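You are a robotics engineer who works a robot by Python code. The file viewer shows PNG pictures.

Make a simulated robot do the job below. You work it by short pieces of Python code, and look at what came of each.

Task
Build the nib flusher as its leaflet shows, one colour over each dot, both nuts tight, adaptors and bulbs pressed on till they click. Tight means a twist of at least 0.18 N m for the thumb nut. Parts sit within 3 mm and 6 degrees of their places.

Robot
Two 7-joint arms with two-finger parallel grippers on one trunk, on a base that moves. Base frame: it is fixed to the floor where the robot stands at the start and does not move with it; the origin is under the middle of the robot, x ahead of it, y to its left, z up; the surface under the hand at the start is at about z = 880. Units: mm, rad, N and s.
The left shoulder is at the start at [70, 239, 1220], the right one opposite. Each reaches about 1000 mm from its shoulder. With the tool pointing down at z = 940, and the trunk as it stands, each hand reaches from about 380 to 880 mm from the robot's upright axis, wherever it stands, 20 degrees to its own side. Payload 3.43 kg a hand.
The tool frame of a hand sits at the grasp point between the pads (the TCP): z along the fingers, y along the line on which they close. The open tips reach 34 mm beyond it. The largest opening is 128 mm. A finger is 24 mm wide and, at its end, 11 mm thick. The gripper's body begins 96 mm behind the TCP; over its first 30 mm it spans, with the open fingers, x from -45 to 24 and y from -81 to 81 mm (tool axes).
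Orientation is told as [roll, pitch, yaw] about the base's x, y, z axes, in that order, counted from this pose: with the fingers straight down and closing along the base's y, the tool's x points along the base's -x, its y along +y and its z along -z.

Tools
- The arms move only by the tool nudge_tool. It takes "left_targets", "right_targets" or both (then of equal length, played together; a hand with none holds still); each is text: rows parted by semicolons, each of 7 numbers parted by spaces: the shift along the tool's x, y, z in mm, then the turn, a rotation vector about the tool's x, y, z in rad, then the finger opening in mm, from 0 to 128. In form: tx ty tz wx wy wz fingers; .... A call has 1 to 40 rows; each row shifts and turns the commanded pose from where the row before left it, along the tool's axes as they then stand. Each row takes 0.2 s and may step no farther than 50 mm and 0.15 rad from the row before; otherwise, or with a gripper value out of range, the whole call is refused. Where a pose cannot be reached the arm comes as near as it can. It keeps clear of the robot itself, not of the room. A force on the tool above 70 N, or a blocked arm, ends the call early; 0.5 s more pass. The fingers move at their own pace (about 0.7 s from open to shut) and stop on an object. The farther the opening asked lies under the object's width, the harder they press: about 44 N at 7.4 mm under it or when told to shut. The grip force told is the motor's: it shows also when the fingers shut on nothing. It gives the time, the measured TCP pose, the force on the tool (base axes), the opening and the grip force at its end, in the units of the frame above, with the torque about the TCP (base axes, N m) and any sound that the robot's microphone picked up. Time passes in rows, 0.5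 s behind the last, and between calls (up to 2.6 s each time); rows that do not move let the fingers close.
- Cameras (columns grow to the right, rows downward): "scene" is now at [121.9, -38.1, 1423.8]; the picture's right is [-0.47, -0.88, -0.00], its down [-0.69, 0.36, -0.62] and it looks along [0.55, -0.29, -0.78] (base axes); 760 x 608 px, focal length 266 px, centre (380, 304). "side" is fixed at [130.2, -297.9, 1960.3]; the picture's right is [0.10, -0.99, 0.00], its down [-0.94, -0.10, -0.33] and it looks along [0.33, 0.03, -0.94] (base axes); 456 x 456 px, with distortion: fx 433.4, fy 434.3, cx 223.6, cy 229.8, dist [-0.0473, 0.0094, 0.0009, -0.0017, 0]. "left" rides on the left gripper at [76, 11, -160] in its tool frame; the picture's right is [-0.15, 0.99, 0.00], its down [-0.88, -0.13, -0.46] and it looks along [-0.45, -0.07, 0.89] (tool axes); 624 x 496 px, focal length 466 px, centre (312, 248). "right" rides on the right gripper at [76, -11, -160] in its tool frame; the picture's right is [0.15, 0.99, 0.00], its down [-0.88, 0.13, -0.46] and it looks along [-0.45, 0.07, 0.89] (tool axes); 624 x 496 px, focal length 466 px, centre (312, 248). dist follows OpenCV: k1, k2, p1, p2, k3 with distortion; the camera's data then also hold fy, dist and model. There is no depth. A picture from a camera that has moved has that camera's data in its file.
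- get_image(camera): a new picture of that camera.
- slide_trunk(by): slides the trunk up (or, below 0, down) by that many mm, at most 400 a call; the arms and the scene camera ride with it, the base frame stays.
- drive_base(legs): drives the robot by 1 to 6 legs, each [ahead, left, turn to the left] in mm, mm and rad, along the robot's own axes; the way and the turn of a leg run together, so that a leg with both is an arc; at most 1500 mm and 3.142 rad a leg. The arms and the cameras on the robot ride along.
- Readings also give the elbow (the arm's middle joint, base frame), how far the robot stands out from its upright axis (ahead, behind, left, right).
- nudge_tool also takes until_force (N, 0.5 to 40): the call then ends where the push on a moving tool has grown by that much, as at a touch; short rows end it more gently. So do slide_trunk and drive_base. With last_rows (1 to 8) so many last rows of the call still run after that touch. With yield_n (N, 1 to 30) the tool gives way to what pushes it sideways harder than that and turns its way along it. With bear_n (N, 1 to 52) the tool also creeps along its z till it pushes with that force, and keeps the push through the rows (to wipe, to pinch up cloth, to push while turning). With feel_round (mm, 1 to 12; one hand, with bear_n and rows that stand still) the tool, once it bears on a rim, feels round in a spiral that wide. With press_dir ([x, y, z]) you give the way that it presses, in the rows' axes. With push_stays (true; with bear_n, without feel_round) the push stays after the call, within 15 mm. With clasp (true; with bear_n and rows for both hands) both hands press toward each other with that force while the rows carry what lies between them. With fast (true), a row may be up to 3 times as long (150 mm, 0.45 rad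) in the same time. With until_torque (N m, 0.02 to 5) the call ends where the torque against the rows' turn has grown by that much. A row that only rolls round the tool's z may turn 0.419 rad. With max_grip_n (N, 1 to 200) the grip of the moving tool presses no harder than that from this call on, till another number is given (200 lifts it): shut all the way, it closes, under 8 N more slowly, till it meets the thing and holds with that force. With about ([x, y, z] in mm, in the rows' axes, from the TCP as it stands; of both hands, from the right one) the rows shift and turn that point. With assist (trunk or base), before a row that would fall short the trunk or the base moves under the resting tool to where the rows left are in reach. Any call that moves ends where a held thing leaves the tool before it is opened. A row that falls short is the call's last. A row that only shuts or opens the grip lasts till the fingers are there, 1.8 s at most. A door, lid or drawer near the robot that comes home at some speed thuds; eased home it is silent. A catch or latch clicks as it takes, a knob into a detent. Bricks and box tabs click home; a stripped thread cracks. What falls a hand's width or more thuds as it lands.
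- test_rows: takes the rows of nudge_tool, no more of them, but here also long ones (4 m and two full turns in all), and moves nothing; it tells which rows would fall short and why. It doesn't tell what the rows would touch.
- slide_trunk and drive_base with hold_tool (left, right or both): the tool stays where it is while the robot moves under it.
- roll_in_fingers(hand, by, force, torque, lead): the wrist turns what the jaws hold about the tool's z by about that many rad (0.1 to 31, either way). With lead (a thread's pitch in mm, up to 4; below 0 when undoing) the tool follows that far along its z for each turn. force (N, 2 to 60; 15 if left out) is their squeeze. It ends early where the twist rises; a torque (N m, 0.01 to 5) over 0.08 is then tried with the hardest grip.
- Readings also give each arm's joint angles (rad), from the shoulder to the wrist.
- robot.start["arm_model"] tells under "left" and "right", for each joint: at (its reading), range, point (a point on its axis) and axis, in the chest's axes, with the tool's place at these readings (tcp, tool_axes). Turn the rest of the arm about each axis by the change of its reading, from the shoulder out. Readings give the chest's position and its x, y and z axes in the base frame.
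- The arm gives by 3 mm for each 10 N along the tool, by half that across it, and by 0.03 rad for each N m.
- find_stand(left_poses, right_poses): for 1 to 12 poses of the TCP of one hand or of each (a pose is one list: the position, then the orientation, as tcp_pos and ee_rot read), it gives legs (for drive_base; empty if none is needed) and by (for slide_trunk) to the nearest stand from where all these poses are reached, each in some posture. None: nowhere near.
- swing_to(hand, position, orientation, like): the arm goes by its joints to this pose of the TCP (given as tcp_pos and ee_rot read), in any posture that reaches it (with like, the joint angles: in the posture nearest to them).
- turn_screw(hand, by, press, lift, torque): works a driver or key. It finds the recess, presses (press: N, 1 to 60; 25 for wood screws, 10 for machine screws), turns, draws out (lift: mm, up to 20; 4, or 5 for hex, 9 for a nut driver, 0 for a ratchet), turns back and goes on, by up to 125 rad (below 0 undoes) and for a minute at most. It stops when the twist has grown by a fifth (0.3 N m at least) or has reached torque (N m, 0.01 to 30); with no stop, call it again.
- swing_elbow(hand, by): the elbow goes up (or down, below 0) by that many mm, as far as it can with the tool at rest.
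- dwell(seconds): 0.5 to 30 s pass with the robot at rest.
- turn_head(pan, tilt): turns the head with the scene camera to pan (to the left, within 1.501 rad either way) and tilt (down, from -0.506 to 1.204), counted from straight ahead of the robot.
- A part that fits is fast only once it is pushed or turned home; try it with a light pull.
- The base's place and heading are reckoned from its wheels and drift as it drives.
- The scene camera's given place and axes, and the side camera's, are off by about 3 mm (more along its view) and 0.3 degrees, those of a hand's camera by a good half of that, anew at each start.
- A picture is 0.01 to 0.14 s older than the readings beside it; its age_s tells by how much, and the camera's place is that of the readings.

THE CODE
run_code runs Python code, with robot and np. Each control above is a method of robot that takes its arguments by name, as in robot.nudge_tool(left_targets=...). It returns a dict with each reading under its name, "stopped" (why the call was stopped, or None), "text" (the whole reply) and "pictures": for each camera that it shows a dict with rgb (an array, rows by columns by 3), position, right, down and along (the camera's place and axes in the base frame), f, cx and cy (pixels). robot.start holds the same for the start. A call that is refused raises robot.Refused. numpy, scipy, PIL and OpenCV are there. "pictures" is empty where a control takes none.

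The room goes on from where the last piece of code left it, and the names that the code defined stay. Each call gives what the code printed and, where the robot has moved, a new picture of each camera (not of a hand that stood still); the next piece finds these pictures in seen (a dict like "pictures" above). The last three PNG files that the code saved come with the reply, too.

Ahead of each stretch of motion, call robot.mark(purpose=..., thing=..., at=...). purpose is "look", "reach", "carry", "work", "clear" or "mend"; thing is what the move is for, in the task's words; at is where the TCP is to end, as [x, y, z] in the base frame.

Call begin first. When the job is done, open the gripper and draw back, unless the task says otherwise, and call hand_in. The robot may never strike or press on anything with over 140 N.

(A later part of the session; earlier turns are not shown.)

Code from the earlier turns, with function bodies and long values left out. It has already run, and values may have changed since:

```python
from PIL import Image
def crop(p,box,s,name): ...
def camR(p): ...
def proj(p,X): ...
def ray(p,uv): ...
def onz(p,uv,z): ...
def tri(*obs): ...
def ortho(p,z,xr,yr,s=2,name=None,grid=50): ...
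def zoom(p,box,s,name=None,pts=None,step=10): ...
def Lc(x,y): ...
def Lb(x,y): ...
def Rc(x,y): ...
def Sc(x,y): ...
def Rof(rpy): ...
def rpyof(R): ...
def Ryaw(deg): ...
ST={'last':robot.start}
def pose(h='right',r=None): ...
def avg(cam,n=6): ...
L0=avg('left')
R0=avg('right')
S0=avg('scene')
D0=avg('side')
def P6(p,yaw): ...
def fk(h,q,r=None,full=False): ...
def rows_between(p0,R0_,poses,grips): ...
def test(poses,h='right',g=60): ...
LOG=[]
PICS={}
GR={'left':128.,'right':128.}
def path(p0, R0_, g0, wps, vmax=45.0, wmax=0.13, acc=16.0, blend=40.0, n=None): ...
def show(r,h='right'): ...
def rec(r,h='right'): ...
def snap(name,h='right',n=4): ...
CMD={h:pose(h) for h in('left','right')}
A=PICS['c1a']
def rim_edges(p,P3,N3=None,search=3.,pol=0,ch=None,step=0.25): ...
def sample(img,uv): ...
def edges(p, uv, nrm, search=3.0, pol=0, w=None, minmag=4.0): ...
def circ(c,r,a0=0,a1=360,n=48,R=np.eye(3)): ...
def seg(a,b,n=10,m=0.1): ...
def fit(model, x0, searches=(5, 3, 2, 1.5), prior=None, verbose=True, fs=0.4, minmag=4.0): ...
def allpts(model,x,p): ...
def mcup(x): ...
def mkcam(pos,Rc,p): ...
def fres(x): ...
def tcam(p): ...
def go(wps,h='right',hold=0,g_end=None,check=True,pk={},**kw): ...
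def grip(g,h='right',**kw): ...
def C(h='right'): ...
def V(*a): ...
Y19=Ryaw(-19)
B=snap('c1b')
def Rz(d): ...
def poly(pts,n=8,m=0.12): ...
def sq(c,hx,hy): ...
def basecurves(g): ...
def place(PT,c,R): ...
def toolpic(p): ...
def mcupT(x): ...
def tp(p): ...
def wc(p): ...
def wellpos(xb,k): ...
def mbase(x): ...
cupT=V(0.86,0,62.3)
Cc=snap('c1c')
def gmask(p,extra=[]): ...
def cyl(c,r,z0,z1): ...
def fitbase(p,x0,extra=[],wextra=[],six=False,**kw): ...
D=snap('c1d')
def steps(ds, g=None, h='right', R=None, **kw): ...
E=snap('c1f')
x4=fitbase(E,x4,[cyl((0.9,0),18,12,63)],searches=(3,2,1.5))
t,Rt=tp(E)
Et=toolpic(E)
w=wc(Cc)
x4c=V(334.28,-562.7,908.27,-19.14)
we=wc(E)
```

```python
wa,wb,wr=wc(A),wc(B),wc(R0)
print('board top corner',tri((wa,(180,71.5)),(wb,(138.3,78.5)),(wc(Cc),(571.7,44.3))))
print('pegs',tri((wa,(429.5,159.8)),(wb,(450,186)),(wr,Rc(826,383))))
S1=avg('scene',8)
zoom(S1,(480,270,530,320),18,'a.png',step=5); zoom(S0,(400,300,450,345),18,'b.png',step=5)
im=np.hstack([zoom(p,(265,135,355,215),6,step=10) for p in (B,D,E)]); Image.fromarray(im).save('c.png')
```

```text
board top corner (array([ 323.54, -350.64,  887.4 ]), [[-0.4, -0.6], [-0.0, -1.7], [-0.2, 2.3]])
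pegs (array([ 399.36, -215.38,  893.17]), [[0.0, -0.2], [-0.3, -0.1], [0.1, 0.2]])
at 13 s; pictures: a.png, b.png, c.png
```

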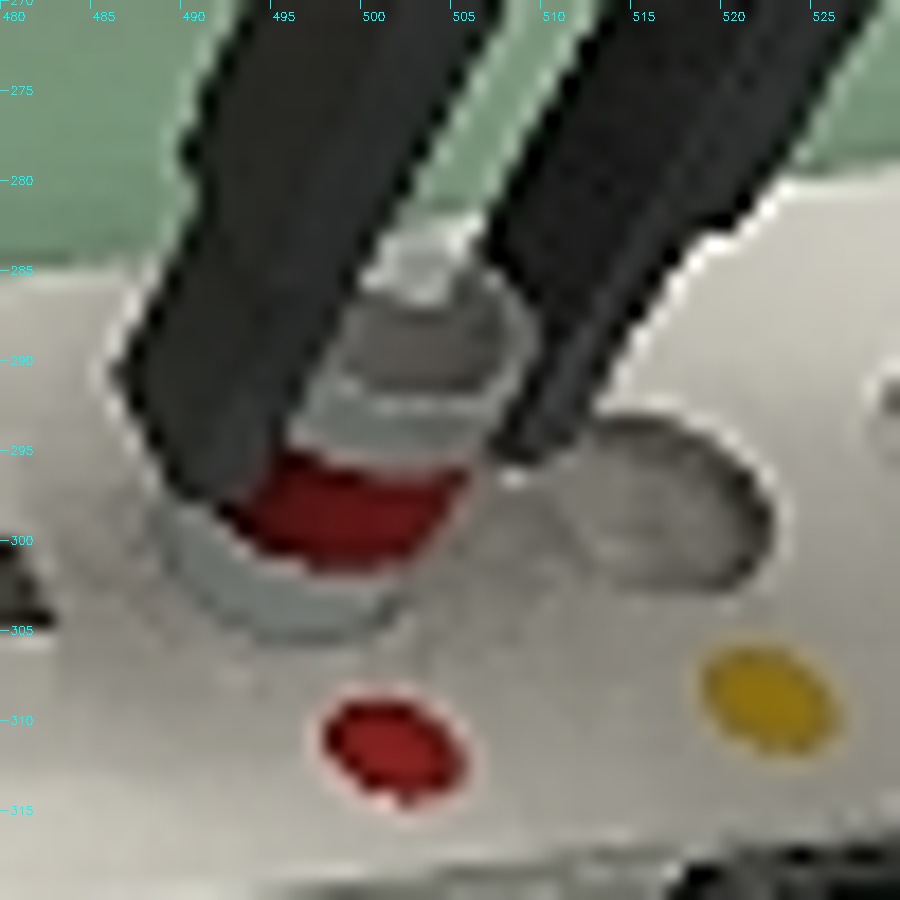

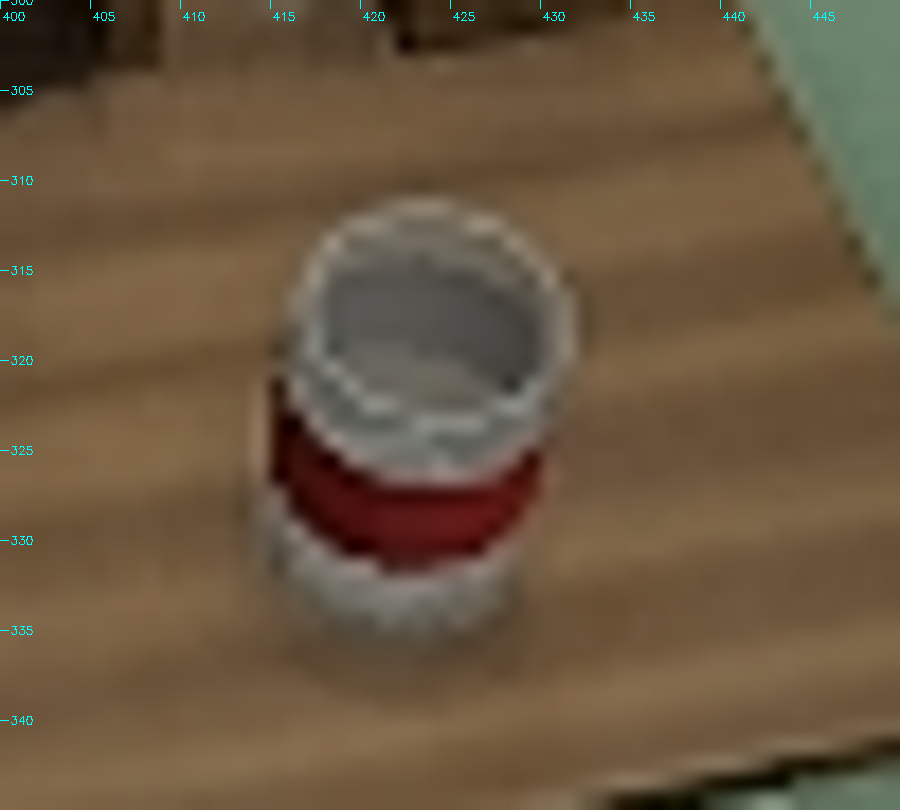

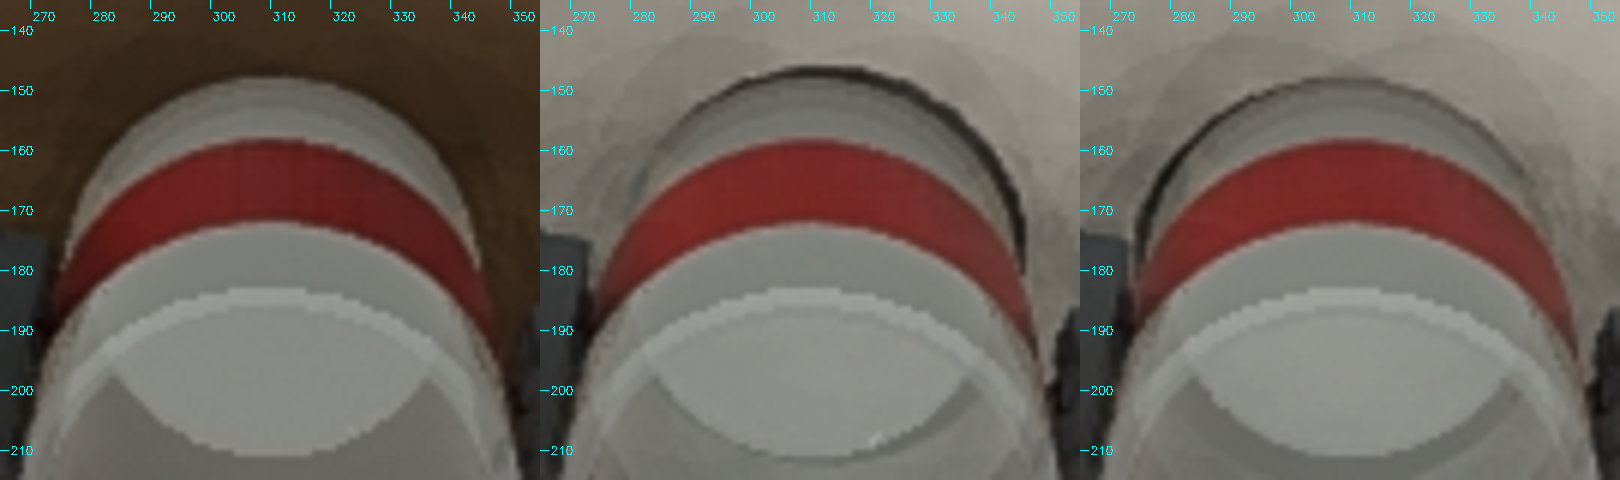

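```python
robot.mark(purpose='clear',thing='red cup',at=(C()+V(0,0,50)).tolist())
grip(42)
F=snap('c1g'); Ft=toolpic(F); x=fit(lambda x:[(Ft,circ(x[:3],17.0),0)],[0.86,0,12.3],searches=(3,2,1.5))
x4=fitbase(F,x4,[cyl((0.9,0),18,12,63)],searches=(3,2,1.5)); t,Rt=tp(F); print('rim - well',t+Rt@x-wellpos(x4,0))
im=np.hstack([zoom(p,(255,135,365,270),6,step=10) for p in (E,F)]); Image.fromarray(im).save('c.png')
```

```text
t 13.6 stop None | p [363.0, -484.6, 967.3] rpy [  0.11   0.   -18.85] F [0.4, -0.6, -1.1] T [-0.03, 0.0, -0.02] gap 41.9 gf 0.1 q [1.908, 1.635, -1.943, 2.302, -1.613, 1.555, -2.14]
    right joints allow a turn about the tool's z of: [5.061, -0.873]
c1g cam in tool [  75.36  -12.62 -160.53]
fit [-2.55  0.4  22.18] n 31 mad 0.5 sd [0.52 0.16 1.29]
fit [ 334.8  -563.46  908.16  -19.17] n 131 mad 0.175 sd [0.03 0.03 0.06 0.02]
rim - well [ 3.96  0.94 37.13]
at 14 s; pictures: scene, right, side, c.png
```

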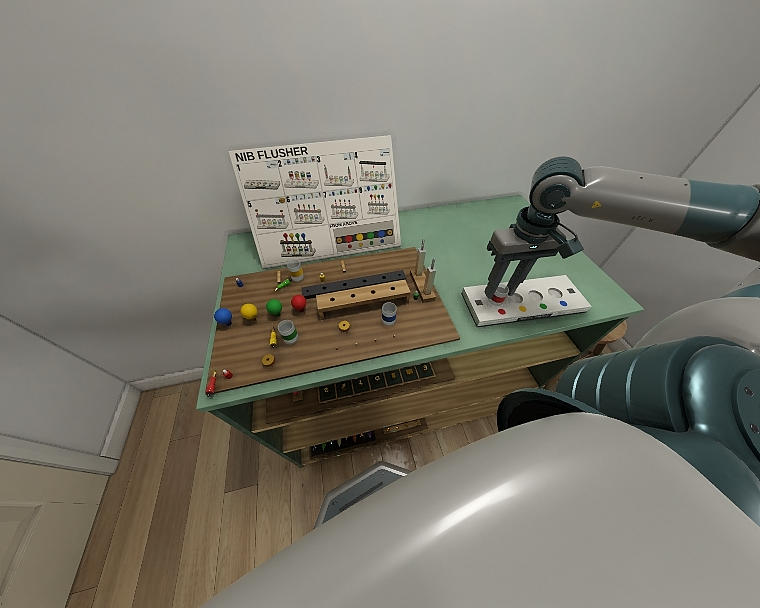

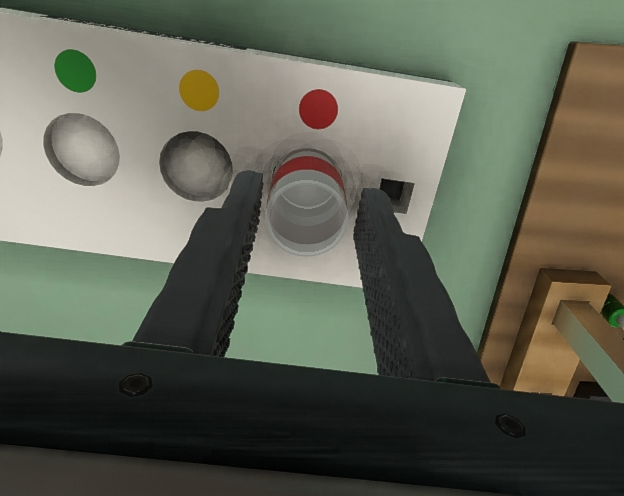

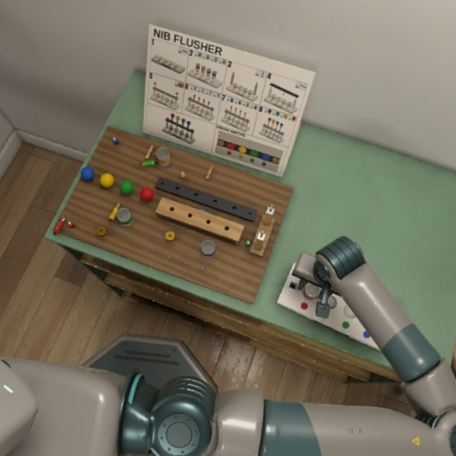

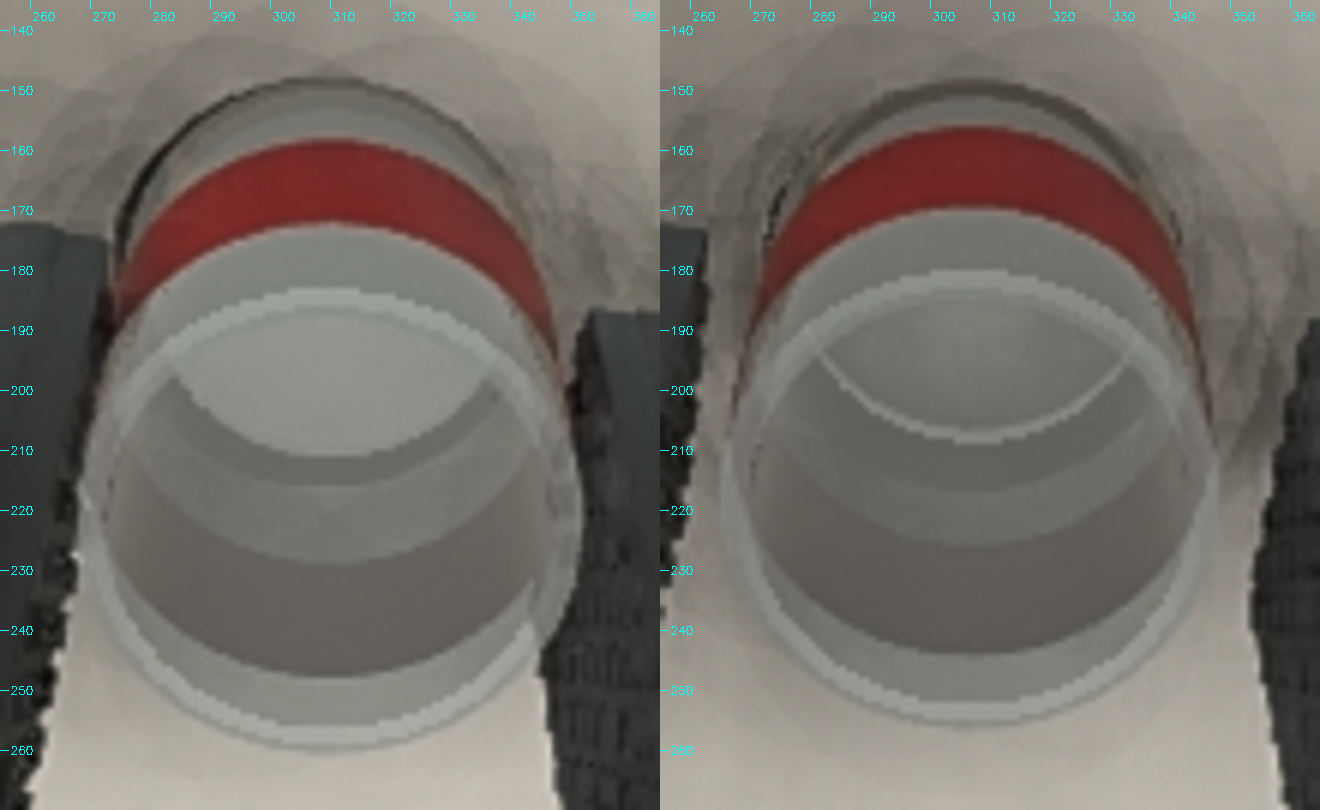

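```python
x=fit(lambda x:[(Ft,circ(x[:3],17.0),0)],onz(Ft,(306.5,218),16),searches=(1.5,1.5)); print('rim - well',t+Rt@x-wellpos(x4,0))
def Sa(x,y): return (220+x/6,125+y/6)
def Db(x,y): return (135+x/6,15+y/6)
print('leaflet TL',tri((S0,Sa(48,152)),(D0,Db(87,55))))
print('leaflet TR',tri((S0,Sa(1024,58)),(D0,Db(1083,345))))
print('leaflet BR',tri((S0,Sa(1085,722)),(D0,Db(882,973))))
print('leaflet BL',onz(S0,Sa(255,858),882))
for n,uv in dict(blue=Lc(357,188),green=Lb(308,335),yellow=Lb(108,1097)).items(): print(n,onz(L0,uv,939))
print(onz(wr,Rc(785,595),939), onz(L0,Lc(888,248),901), onz(wr,Rc(1061,693),901))
```

```text
fit [-0.32 -1.11 19.06] n 28 mad 0.359 sd [0.33 0.13 0.77]
rim - well [ 1.36  0.23 40.24]
leaflet TL (array([ 926.03,  -35.23, 1143.31]), [[-0.0, -0.0], [0.0, 0.0]])
leaflet TR (array([ 822.83, -440.62, 1143.91]), [[0.2, 0.1], [-0.2, -0.2]])
leaflet BR (array([ 675.94, -403.35,  886.85]), [[-0.0, -0.0], [0.0, 0.0]])
leaflet BL [780.57   1.34 882.  ]
blue [ 446.52 -223.63  939.  ]
green [509.41  -1.48 939.  ]
yellow [694.19 -74.18 939.  ]
[ 444.78 -228.71  939.  ] [ 477.03 -122.02  901.  ] [ 475.63 -121.43  901.  ]
at 14 s; pictures: none, as the robot has not moved
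```

```python
def sync(p): 
    t,Rt=tp(p); CMD['right']=(t.copy(),CMD['right'][1]); return t,Rt
sync(F)
robot.mark(purpose='reach',thing='blue cup',at=[445,-228.5,952])
go([(C()+V(0,0,52),Y19,42),((400,-330,1025),Y19,50),((445,-228.5,1015),Y19,50),((445,-228.5,995),Y19,50)])
A2=snap('c2a'); t,Rt=tp(A2); print(t,C()-t)
zoom(wc(A2),(230,110,400,250),6,'a.png',circ((445,-228.5,939.5),17,n=24)[0])
```

```text
t 16.4 stop None | p [445.5, -228.5, 995.6] rpy [  0.     0.   -18.85] F [0.2, 0.3, -1.2] T [-0.01, 0.0, 0.01] gap 50.0 gf 0.1 q [1.833, 0.885, -1.864, 2.33, -1.517, 1.393, -1.396]
    right joints allow a turn about the tool's z of: [4.363, -1.571]
c2a cam in tool [  76.83  -10.8  -159.1 ]
[ 444.58 -227.16  994.37] [ 0.42 -1.34  0.63]
at 16 s; pictures: scene, right, side, a.png
```

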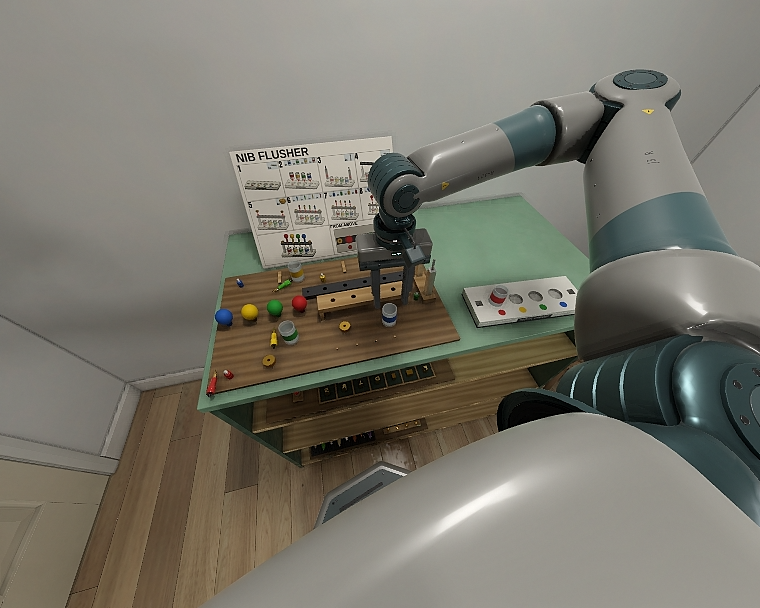

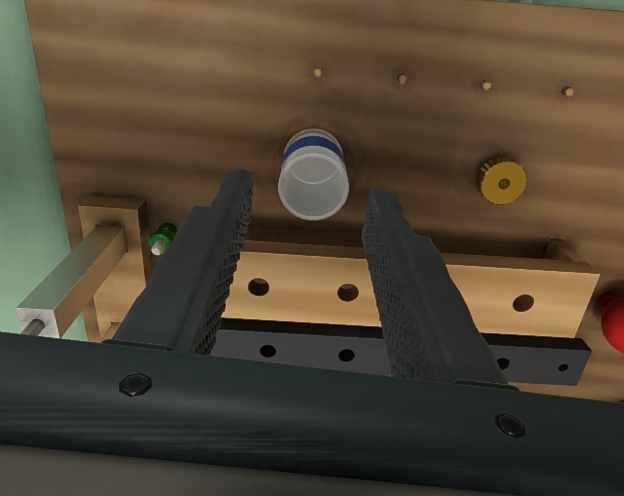

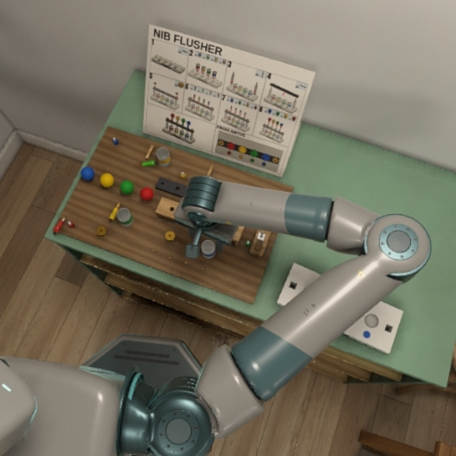

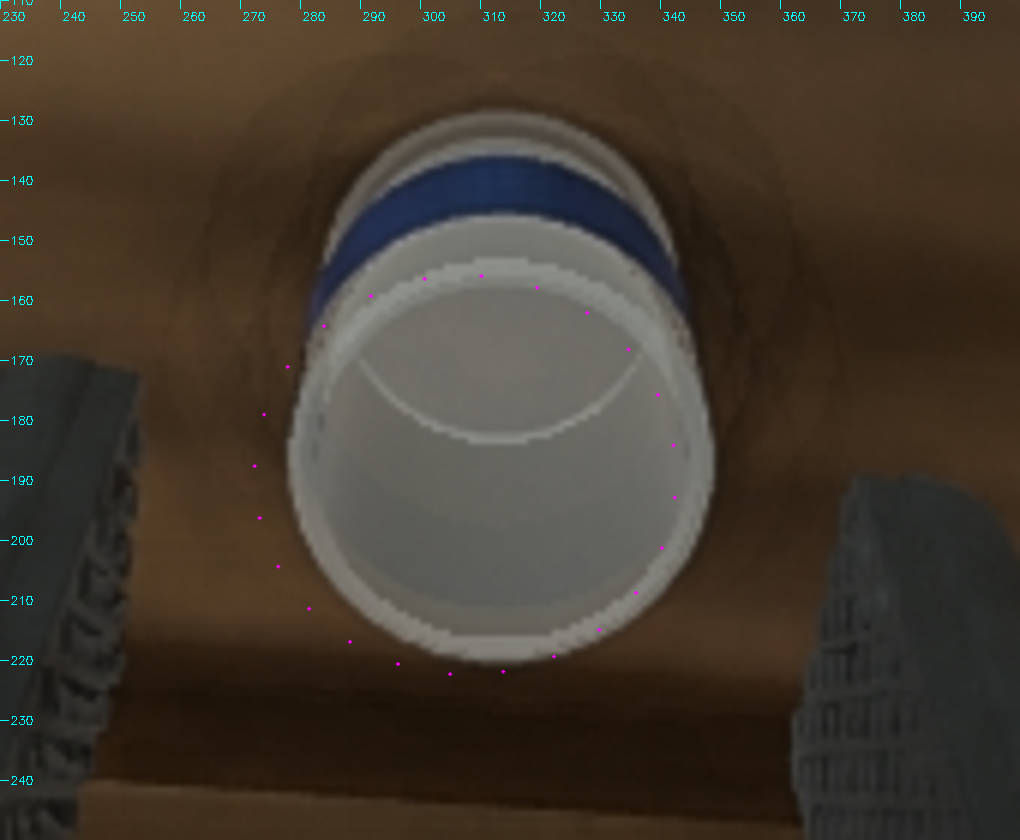

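```python
XB=V(334.6,-563.0,908.2,-19.22)
def cuprim(p,uv,z=940):
    w=wc(p); x=fit(lambda x:[(w,circ(x[:3],17.0),0)],onz(w,uv,z),searches=(1.5,1.5)); return x
def cup_in_hand(p):
    q=toolpic(p); best=None
    for dx in (-1.5,-0.75,0,0.75,1.5):
      for dz in (-2,0,2):
        m=lambda x:[(q,circ(x[:3],17.0),0)]
        try: x=fit(m,[0.5+dx,0,12.3+dz],searches=(1.5,1.5),verbose=False)
        except Exception: continue
        e,nr,ok=ST['obs'][0]; d=np.abs(((proj(q,circ(x,17.)[0])-e)*nr).sum(1)); sc=(ok&(d<0.4)).sum()
        if best is None or sc>best[0]: best=(sc,x)
    print('cup in hand',best); return best[1]
def take_cup(p,uv,name,k,via):
    x=cuprim(p,uv); t,Rt=sync(p); tg=V(x[0],x[1],952)
    x=onz(wc(p),proj(wc(p),x),940); tg=V(x[0],x[1],952); print('cup',x)
    robot.mark(purpose='reach',thing=name,at=tg.tolist())
    go([(V(tg[0],tg[1],975),Y19,48),(tg,Y19,48)],g_end=0,max_grip_n=20)
    q=snap(name+'b'); sync(q); c=cup_in_hand(q)
    if not 32<ST['last']['right_finger_gap']<35: raise RuntimeError('grip')
    cb=c+V(0,0,50); tg=wellpos(XB,k)-Y19@cb+V(0,0,8)
    robot.mark(purpose='carry',thing=name,at=(tg-V(0,0,15)).tolist())
    go([(V(*C()[:2],1030),Y19,0)]+[(V(*v),Y19,0) for v in via]+[(V(tg[0],tg[1],1030),Y19,0),(tg,Y19,0)],pk=dict(blend=30))
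    q=snap(name+'c'); return q,c
def cup_err(q,k,c,done):
    wx=[cyl(wellpos(XB,j),18,905,953) for j in done]
    x4=fitbase(q,XB,[cyl(c[:2],18,12,63)],wx,searches=(3,2,1.5)); t,Rt=tp(q)
    e=wellpos(x4,k)-(t+Rt@(c+V(0,0,50))); print('well-cup',e,'cmd-true',C()-t); return e
q,c=take_cup(A2,(313.4,186.4),'blue cup',3,[(400,-320,1032)])
e=cup_err(q,3,c,[0])
```

```text
fit [ 443.96 -225.35  940.56] n 46 mad 0.117 sd [0.07 0.02 0.19]
cup [ 444.16 -225.39  940.  ]
t 18.9 stop None | p [444.3, -225.9, 952.3] rpy [  0.11   0.06 -18.85] F [0.2, -0.3, 0.5] T [0.02, 0.01, 0.02] gap 32.9 gf 17.3 q [1.742, 0.878, -1.895, 2.327, -1.627, 1.353, -1.374]
    right joints allow a turn about the tool's z of: [4.363, -1.571]
blue cupb cam in tool [  74.63  -13.06 -160.25]
cup in hand (np.int64(41), array([ 0.05, -0.09, 10.52]))
t 20.8 stop stopped in row 8 (right hand): the held thing left the tool; the commanded pose is now the measured one | p [398.2, -338.0, 1031.3] rpy [  0.4   -0.11 -18.74] F [0.3, 1.4, 0.1] T [-0.13, 0.06, 0.01] gap 5.5 gf 0.0 q [1.927, 1.25, -1.817, 2.419, -1.433, 1.539, -1.66]
    right joints allow a turn about the tool's z of: [4.538, -1.222] | stopped in row 8 (right hand): the held thing left the tool; the commanded pose is now the measured one
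blue cupc cam in tool [  74.18  -12.1  -161.64]
fit [ 336.46 -560.06  907.69  -19.18] n 68 mad 0.113 sd [0.08 0.07 0.15 0.04]
well-cup [ -89.27 -298.37  -64.23] cmd-true [-0.88  0.54 -1.15]
at 21 s; pictures: scene, right, side
```

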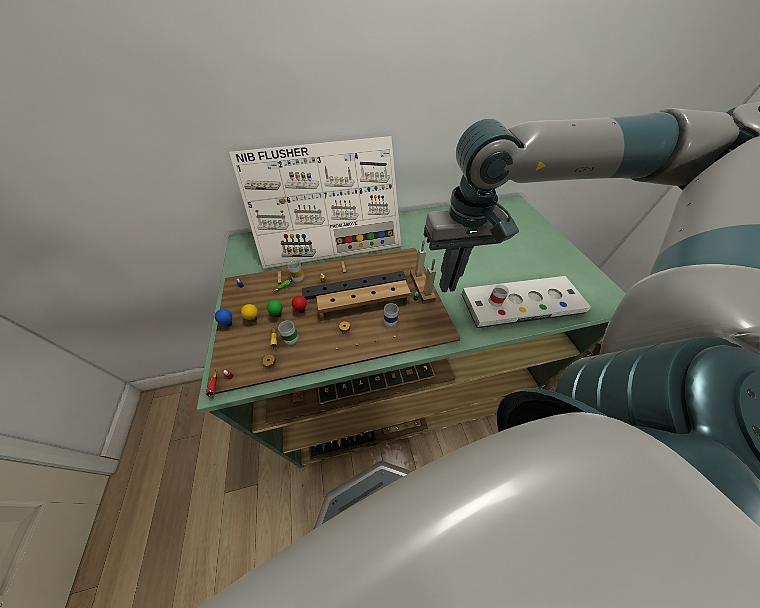

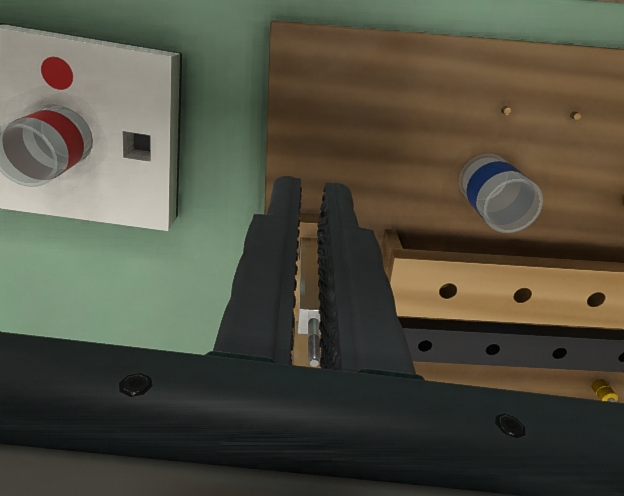

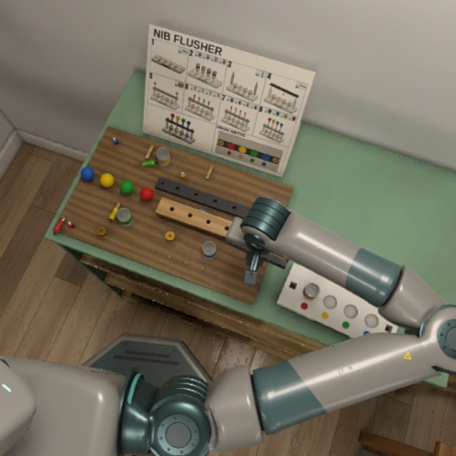

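```python
print(LOG[-1]['text']); print(LOG[-2]['text'])
im=np.hstack([zoom(p,(230,130,400,290),4,step=10) for p in (B,PICS['blue cupb'])]); Image.fromarray(im).save('a.png')
zoom(wc(q),(445,140,560,245),8,'b.png')
```

```text
clock: 20.8
left_tcp_pos: [399.8, 452.9, 1197.5]
left_ee_rot: [-0.005, 0.003, 0.351]
left_contact_force: [-0.3, 0.1, -1.0]
left_torque: [0.0, 0.01, 0.01]
left_finger_gap: 128.2
left_finger_force: 0.1
left_joint angles: [2.042, 1.372, -1.442, 2.103, 1.983, -2.012, 1.185]
left_elbow: [173.2, 654.9, 1281.4]
right_tcp_pos: [398.2, -338.0, 1031.3]
right_ee_rot: [0.007, -0.002, -0.327]
right_contact_force: [0.3, 1.4, 0.1]
right_torque: [-0.13, 0.06, 0.01]
right_finger_gap: 5.5
right_finger_force: 0.0
right_joint angles: [1.927, 1.25, -1.817, 2.419, -1.433, 1.539, -1.66]
right_elbow: [226.8, -634.6, 1270.4]
right joints allow a turn about the tool's z of: [4.538, -1.222]
trunk travel left (down, up): [-701.0, 239.0]
robot x, y, heading: [-4.3, -0.4, 0.003]
stands out: [457.0, 299.0, 729.0, 707.0]
chest position: [3.5, 1.2, 1222.5]
chest axes: [[1.0, -0.0001, -0.0035], [0.0001, 1.0, -0.0011], [0.0035, 0.0011, 1.0]]
head pan, tilt: [-0.485, 0.895]
stopped in row 8 (right hand): the held thing left the tool; the commanded pose is now the measured one
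clock: 18.9
left_tcp_pos: [397.6, 451.2, 1199.2]
left_ee_rot: [-0.008, 0.001, 0.35]
left_contact_force: [-0.7, 0.3, 0.5]
left_torque: [-0.01, 0.04, -0.01]
left_finger_gap: 128.2
left_finger_force: 0.1
left_joint angles: [2.044, 1.374, -1.44, 2.107, 1.986, -2.012, 1.185]
left_elbow: [170.2, 652.1, 1277.9]
right_tcp_pos: [444.3, -225.9, 952.3]
right_ee_rot: [0.002, 0.001, -0.329]
right_contact_force: [0.2, -0.3, 0.5]
right_torque: [0.02, 0.01, 0.02]
right_finger_gap: 32.9
right_finger_force: 17.3
right_joint angles: [1.742, 0.878, -1.895, 2.327, -1.627, 1.353, -1.374]
right_elbow: [365.6, -548.3, 1260.5]
right joints allow a turn about the tool's z of: [4.363, -1.571]
trunk travel left (down, up): [-700.0, 240.0]
robot x, y, heading: [-4.1, -0.2, 0.003]
stands out: [492.0, 299.0, 729.0, 626.0]
chest position: [3.2, 1.1, 1222.6]
chest axes: [[1.0, 0.0, -0.0031], [0.0, 1.0, -0.0008], [0.0031, 0.0008, 1.0]]
head pan, tilt: [-0.485, 0.895]
at 21 s; pictures: a.png, b.png
```

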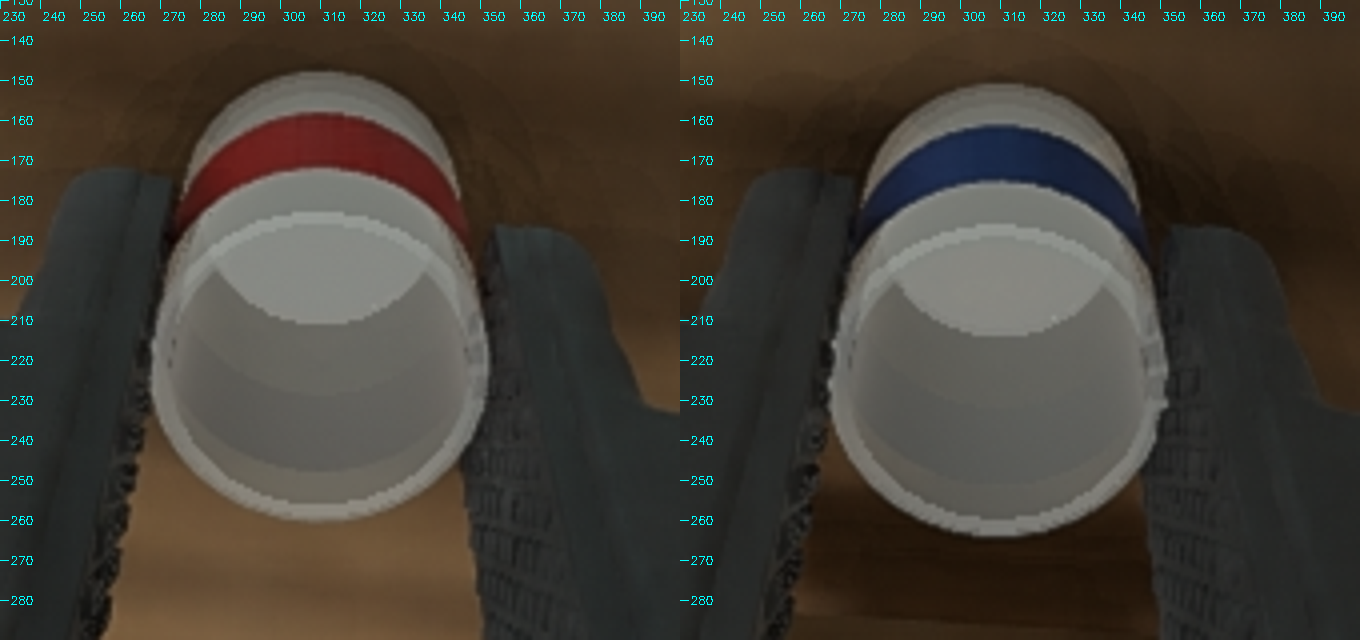

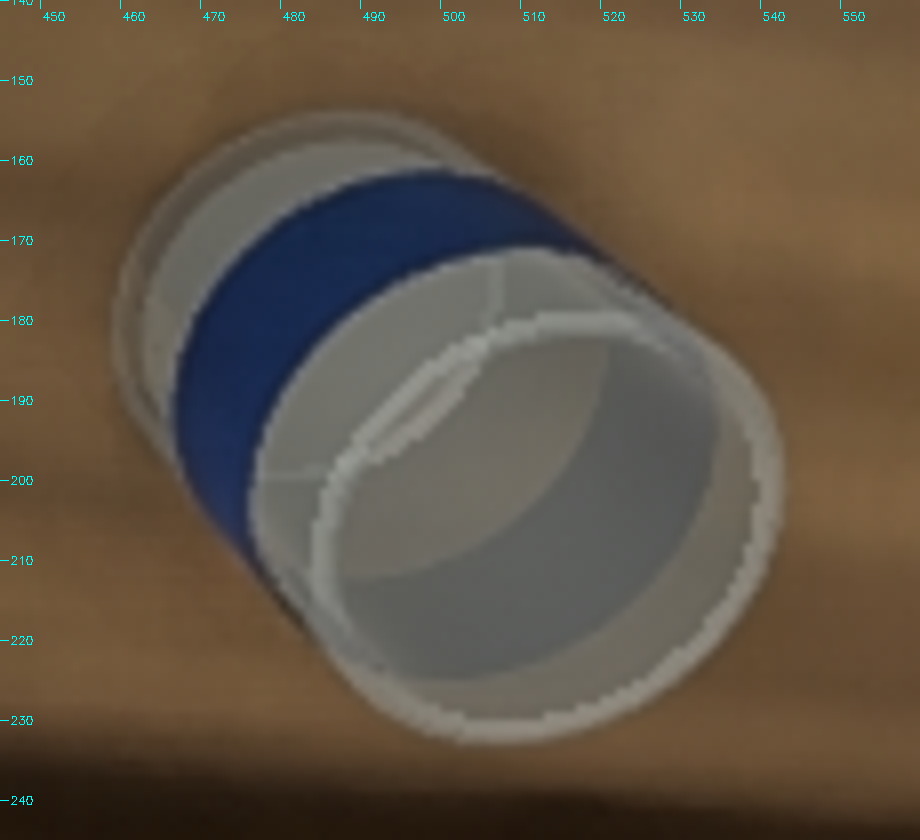

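```python
w=wc(q); x=cuprim(q,(513.3,205.8)); x=onz(w,proj(w,x),940.5); print(x)
xx=fit(lambda y:[(w,circ((x[0],x[1],y[0]),17.0,120,280,24),0)],[890],searches=(2,1.5))
t,Rt=sync(q); CMD['right']=(t,Rt)
robot.mark(purpose='mend',thing='blue cup',at=[x[0],x[1],946])
go([(V(x[0],x[1],1020),Y19,50),(V(x[0],x[1],985),Y19,50),(V(x[0],x[1],946),Y19,50)],g_end=0,max_grip_n=32,pk=dict(blend=25))
q=snap('blue2b'); t,Rt=sync(q); print(t)
qt=toolpic(q); zoom(qt,(230,130,400,290),6,'a.png',circ((0,0,5.5),17)[0])
```

```text
fit [ 444.94 -226.29  939.64] n 47 mad 0.138 sd [0.17 0.15 0.35]
[ 444.52 -226.62  940.5 ]
fit [890.21] n 23 mad 0.094 sd [0.07]
t 23.8 stop None | p [442.5, -223.6, 947.8] rpy [ -0.06  -0.11 -19.14] F [-0.1, 0.2, 0.6] T [0.03, -0.02, 0.0] gap 31.7 gf 29.8 q [1.724, 0.871, -1.881, 2.334, -1.637, 1.363, -1.351]
    right joints allow a turn about the tool's z of: [4.363, -1.571]
blue2b cam in tool [  75.88  -12.1  -160.54]
[ 441.96 -223.65  947.94]
at 24 s; pictures: scene, right, side, a.png
```

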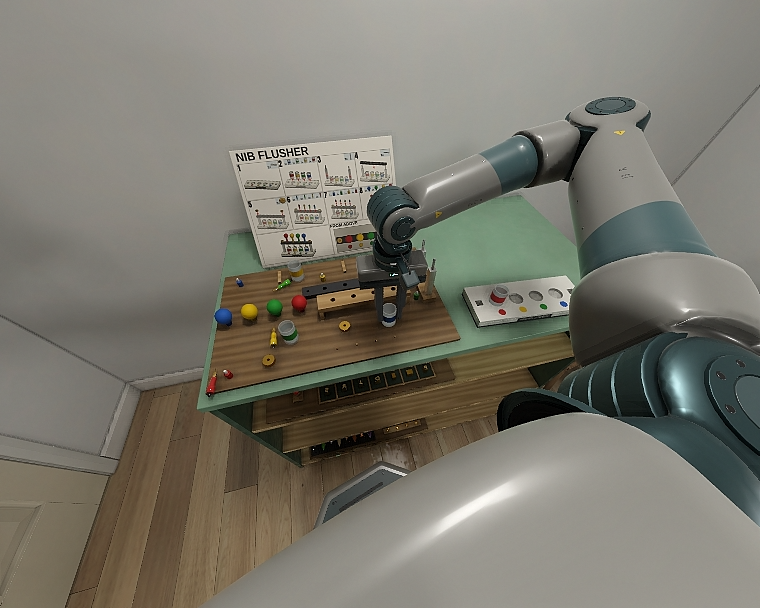

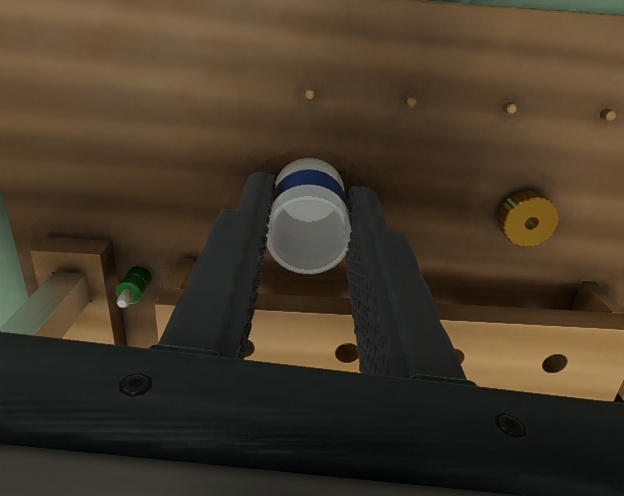

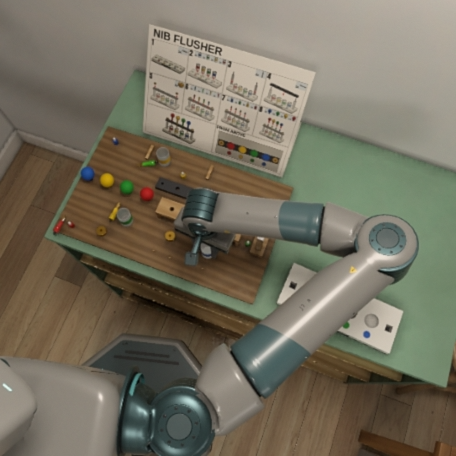

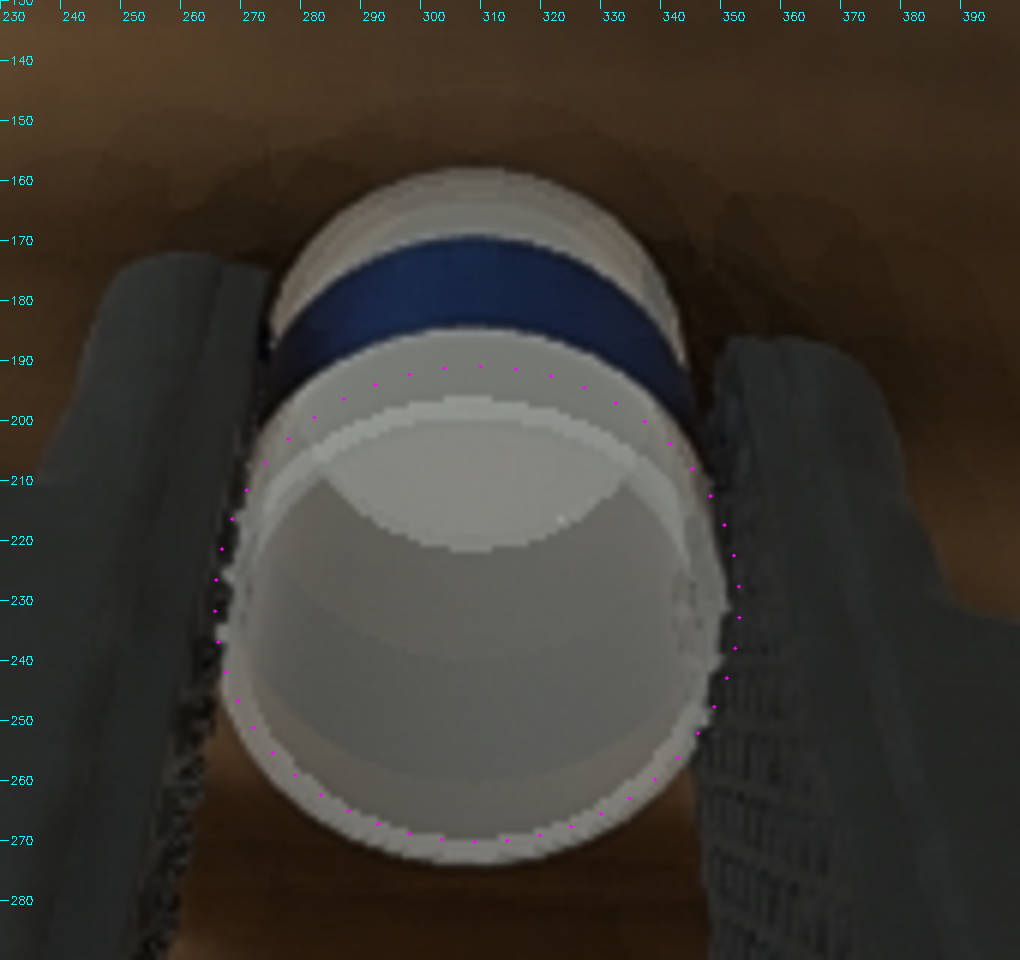

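```python
def cup_in_hand(p,c0):
    q=toolpic(p); best=None
    for dx in (-0.75,0,0.75):
      for dz in (-1.5,0,1.5):
        m=lambda x:[(q,circ(x[:3],17.0,-65,65,24),0),(q,circ(x[:3],17.0,115,245,24),0),(q,circ(x[:3]+V(0,0,50),17.0,-60,60,16),0)]
        try: x=fit(m,V(*c0)+V(dx,0,dz),searches=(1.5,1.5),verbose=False)
        except Exception: continue
        sc=sum((ok&(np.abs(((proj(q,P)-e)*nr).sum(1))<0.4)).sum() for (_,(P,T),_),(e,nr,ok) in zip(m(x),ST['obs']))
        if best is None or sc>best[0]: best=(sc,x)
    print('cup in hand',best); return best[1]
c=cup_in_hand(q,onz(qt,(308.3,235),7.5))
def carry_cup(name,k,c,via):
    tg=wellpos(XB,k)-Y19@(c+V(0,0,50))+V(0,0,9)
    robot.mark(purpose='carry',thing=name,at=(tg-V(0,0,16)).tolist())
    r=go([(V(*C()[:2],1025),Y19,0)]+[(V(*v),Y19,0) for v in via]+[(V(tg[0],tg[1],1028),Y19,0),(tg,Y19,0)],pk=dict(blend=30,acc=12))
    if r['stopped']: raise RuntimeError('stopped')
    return snap(name+'c')
q=carry_cup('blue cup',3,c,[(400,-320,1028)])
c=cup_in_hand(q,c); e=cup_err(q,3,c,[0])
```

```text
cup in hand (np.int64(54), array([-2.28, -0.1 ,  6.31]))
t 28.5 stop None | p [308.6, -638.4, 970.5] rpy [  0.23  -0.17 -19.19] F [0.5, -0.3, -0.1] T [-0.01, -0.01, -0.01] gap 31.7 gf 29.6 q [1.89, 1.904, -1.822, 2.039, -1.639, 1.656, -2.663]
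    right joints allow a turn about the tool's z of: [5.585, -0.349]
blue cupc cam in tool [  76.94  -10.85 -160.28]
cup in hand (np.int64(46), array([-2.49, -0.12,  6.54]))
fit [ 335.69 -561.28  908.18  -19.22] n 137 mad 0.193 sd [0.04 0.03 0.07 0.03]
well-cup [-1.08  0.3  -5.75] cmd-true [-1.77 -1.45  3.05]
at 28 s; pictures: scene, right, side
```

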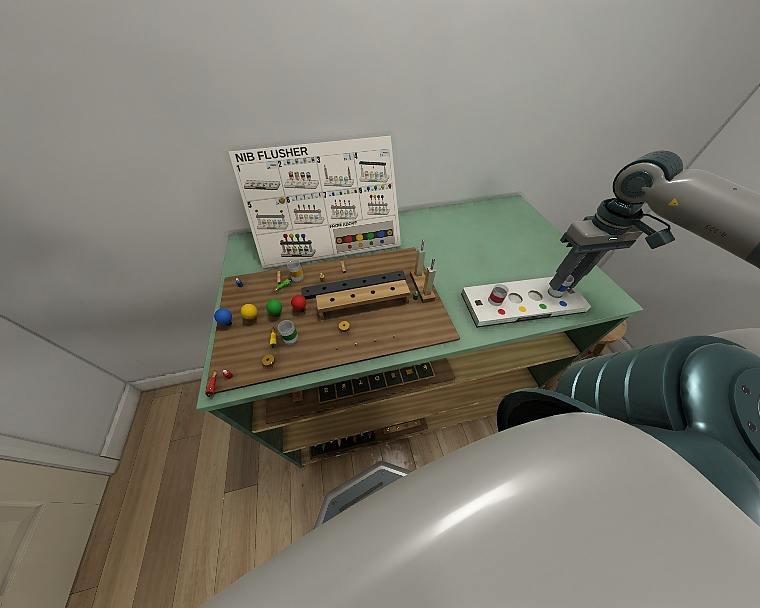

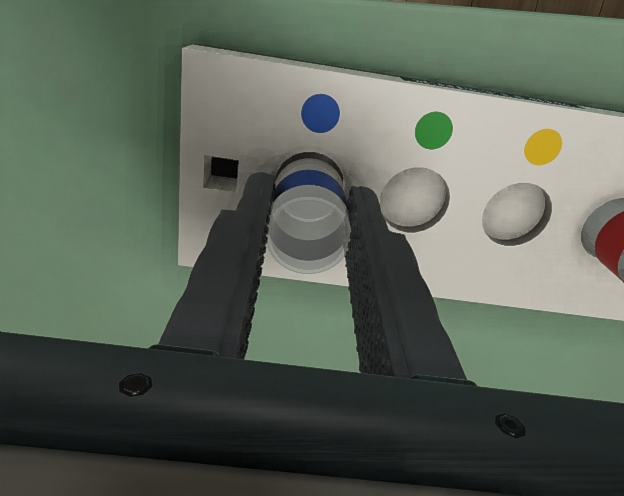

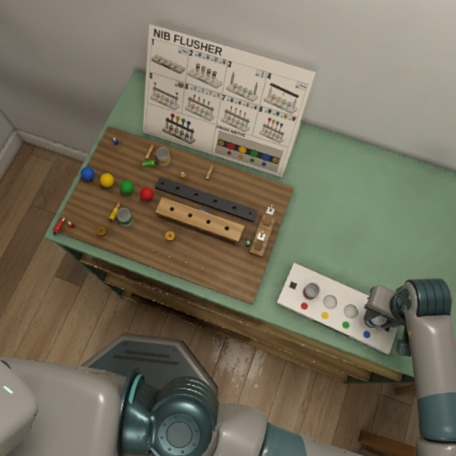

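```python
r=steps([(e[0],e[1],-2)]+[(0,0,-3)]*6,until_force=6)
q=snap('blue_d'); e=cup_err(q,3,c,[0])
```

```text
t 30.4 stop stopped in row 7 (right hand): the force on the tool changed by as much as was asked; the commanded pose now lies on the row's line, as far along as the tool got | p [305.6, -638.5, 960.0] rpy [  0.23  -0.17 -19.19] F [-0.3, 0.8, 0.7] T [0.0, 0.01, 0.02] gap 31.7 gf 29.6 q [1.868, 1.906, -1.84, 2.039, -1.651, 1.62, -2.665]
    right joints allow a turn about the tool's z of: [5.585, -0.349] | stopped in row 7 (right hand): the force on the tool changed by as much as was asked; the commanded pose now lies on the row's line, as far along as the tool got
blue_d cam in tool [  75.04  -11.78 -160.07]
fit [ 335.66 -562.84  909.04  -19.23] n 134 mad 0.165 sd [0.03 0.02 0.05 0.02]
well-cup [-0.04  0.17  5.68] cmd-true [-0.79  0.16  0.11]
at 30 s; pictures: scene, right, side
```

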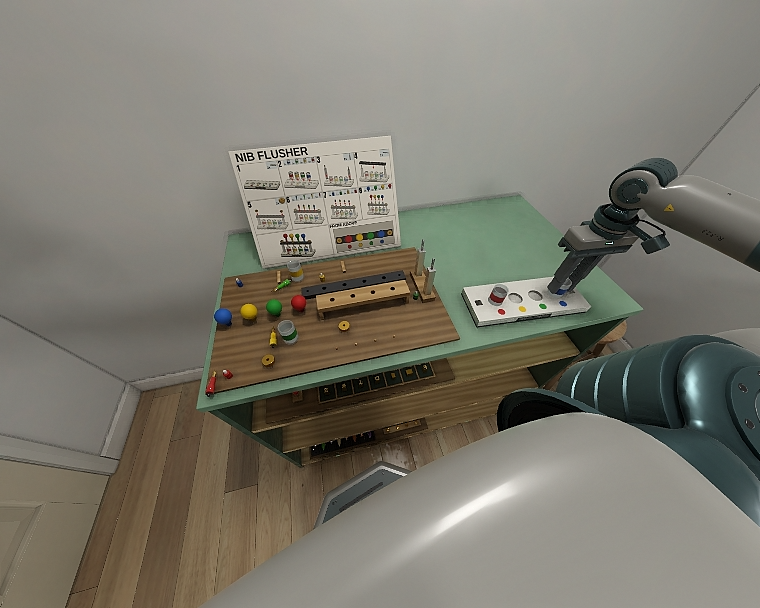

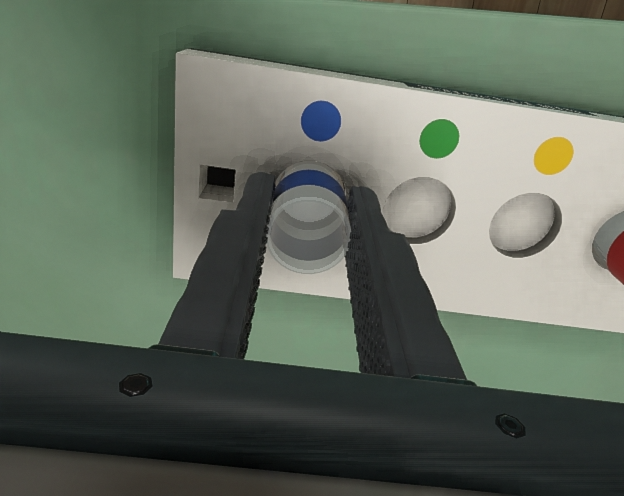

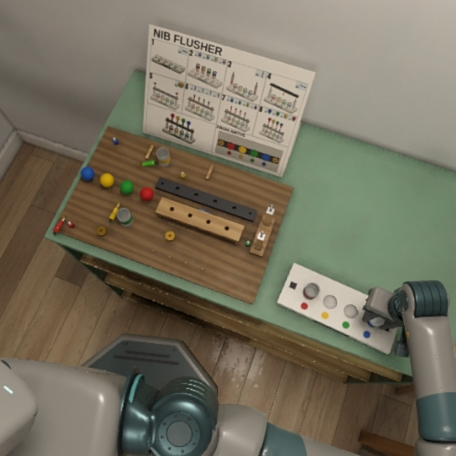

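```python
sync(q)
robot.mark(purpose='clear',thing='blue cup',at=(C()+V(0,0,55)).tolist())
grip(41)
robot.mark(purpose='reach',thing='green cup',at=[509,-3,948])
go([(C()+V(0,0,55),Y19,41),((400,-320,1020),Y19,48),((509,-3,1015),Y19,48),((509,-3,995),Y19,48)],pk=dict(blend=30))
A3=snap('c3a'); t,Rt=tp(A3); print(t,C()-t)
zoom(wc(A3),(230,110,400,250),6,'a.png',circ((509,-3,940),17,n=24)[0])
```

```text
t 30.9 stop None | p [306.1, -638.7, 957.8] rpy [  0.23  -0.11 -19.19] F [0.3, 0.0, -0.5] T [-0.02, -0.03, 0.0] gap 40.8 gf 0.1 q [1.868, 1.908, -1.841, 2.037, -1.651, 1.618, -2.667]
    right joints allow a turn about the tool's z of: [5.585, -0.349]
t 36.3 stop None | p [510.1, -3.5, 997.3] rpy [  0.11  -0.17 -19.19] F [-0.6, -1.0, 0.2] T [-0.01, 0.04, 0.0] gap 48.0 gf 0.0 q [1.737, 0.309, -1.731, 1.93, -1.468, 1.412, -1.206]
    right joints allow a turn about the tool's z of: [4.712, -1.745]
c3a cam in tool [  74.6   -11.52 -160.45]
[510.87  -3.72 997.34] [-1.87  0.72 -2.34]
at 36 s; pictures: scene, right, side, a.png
```

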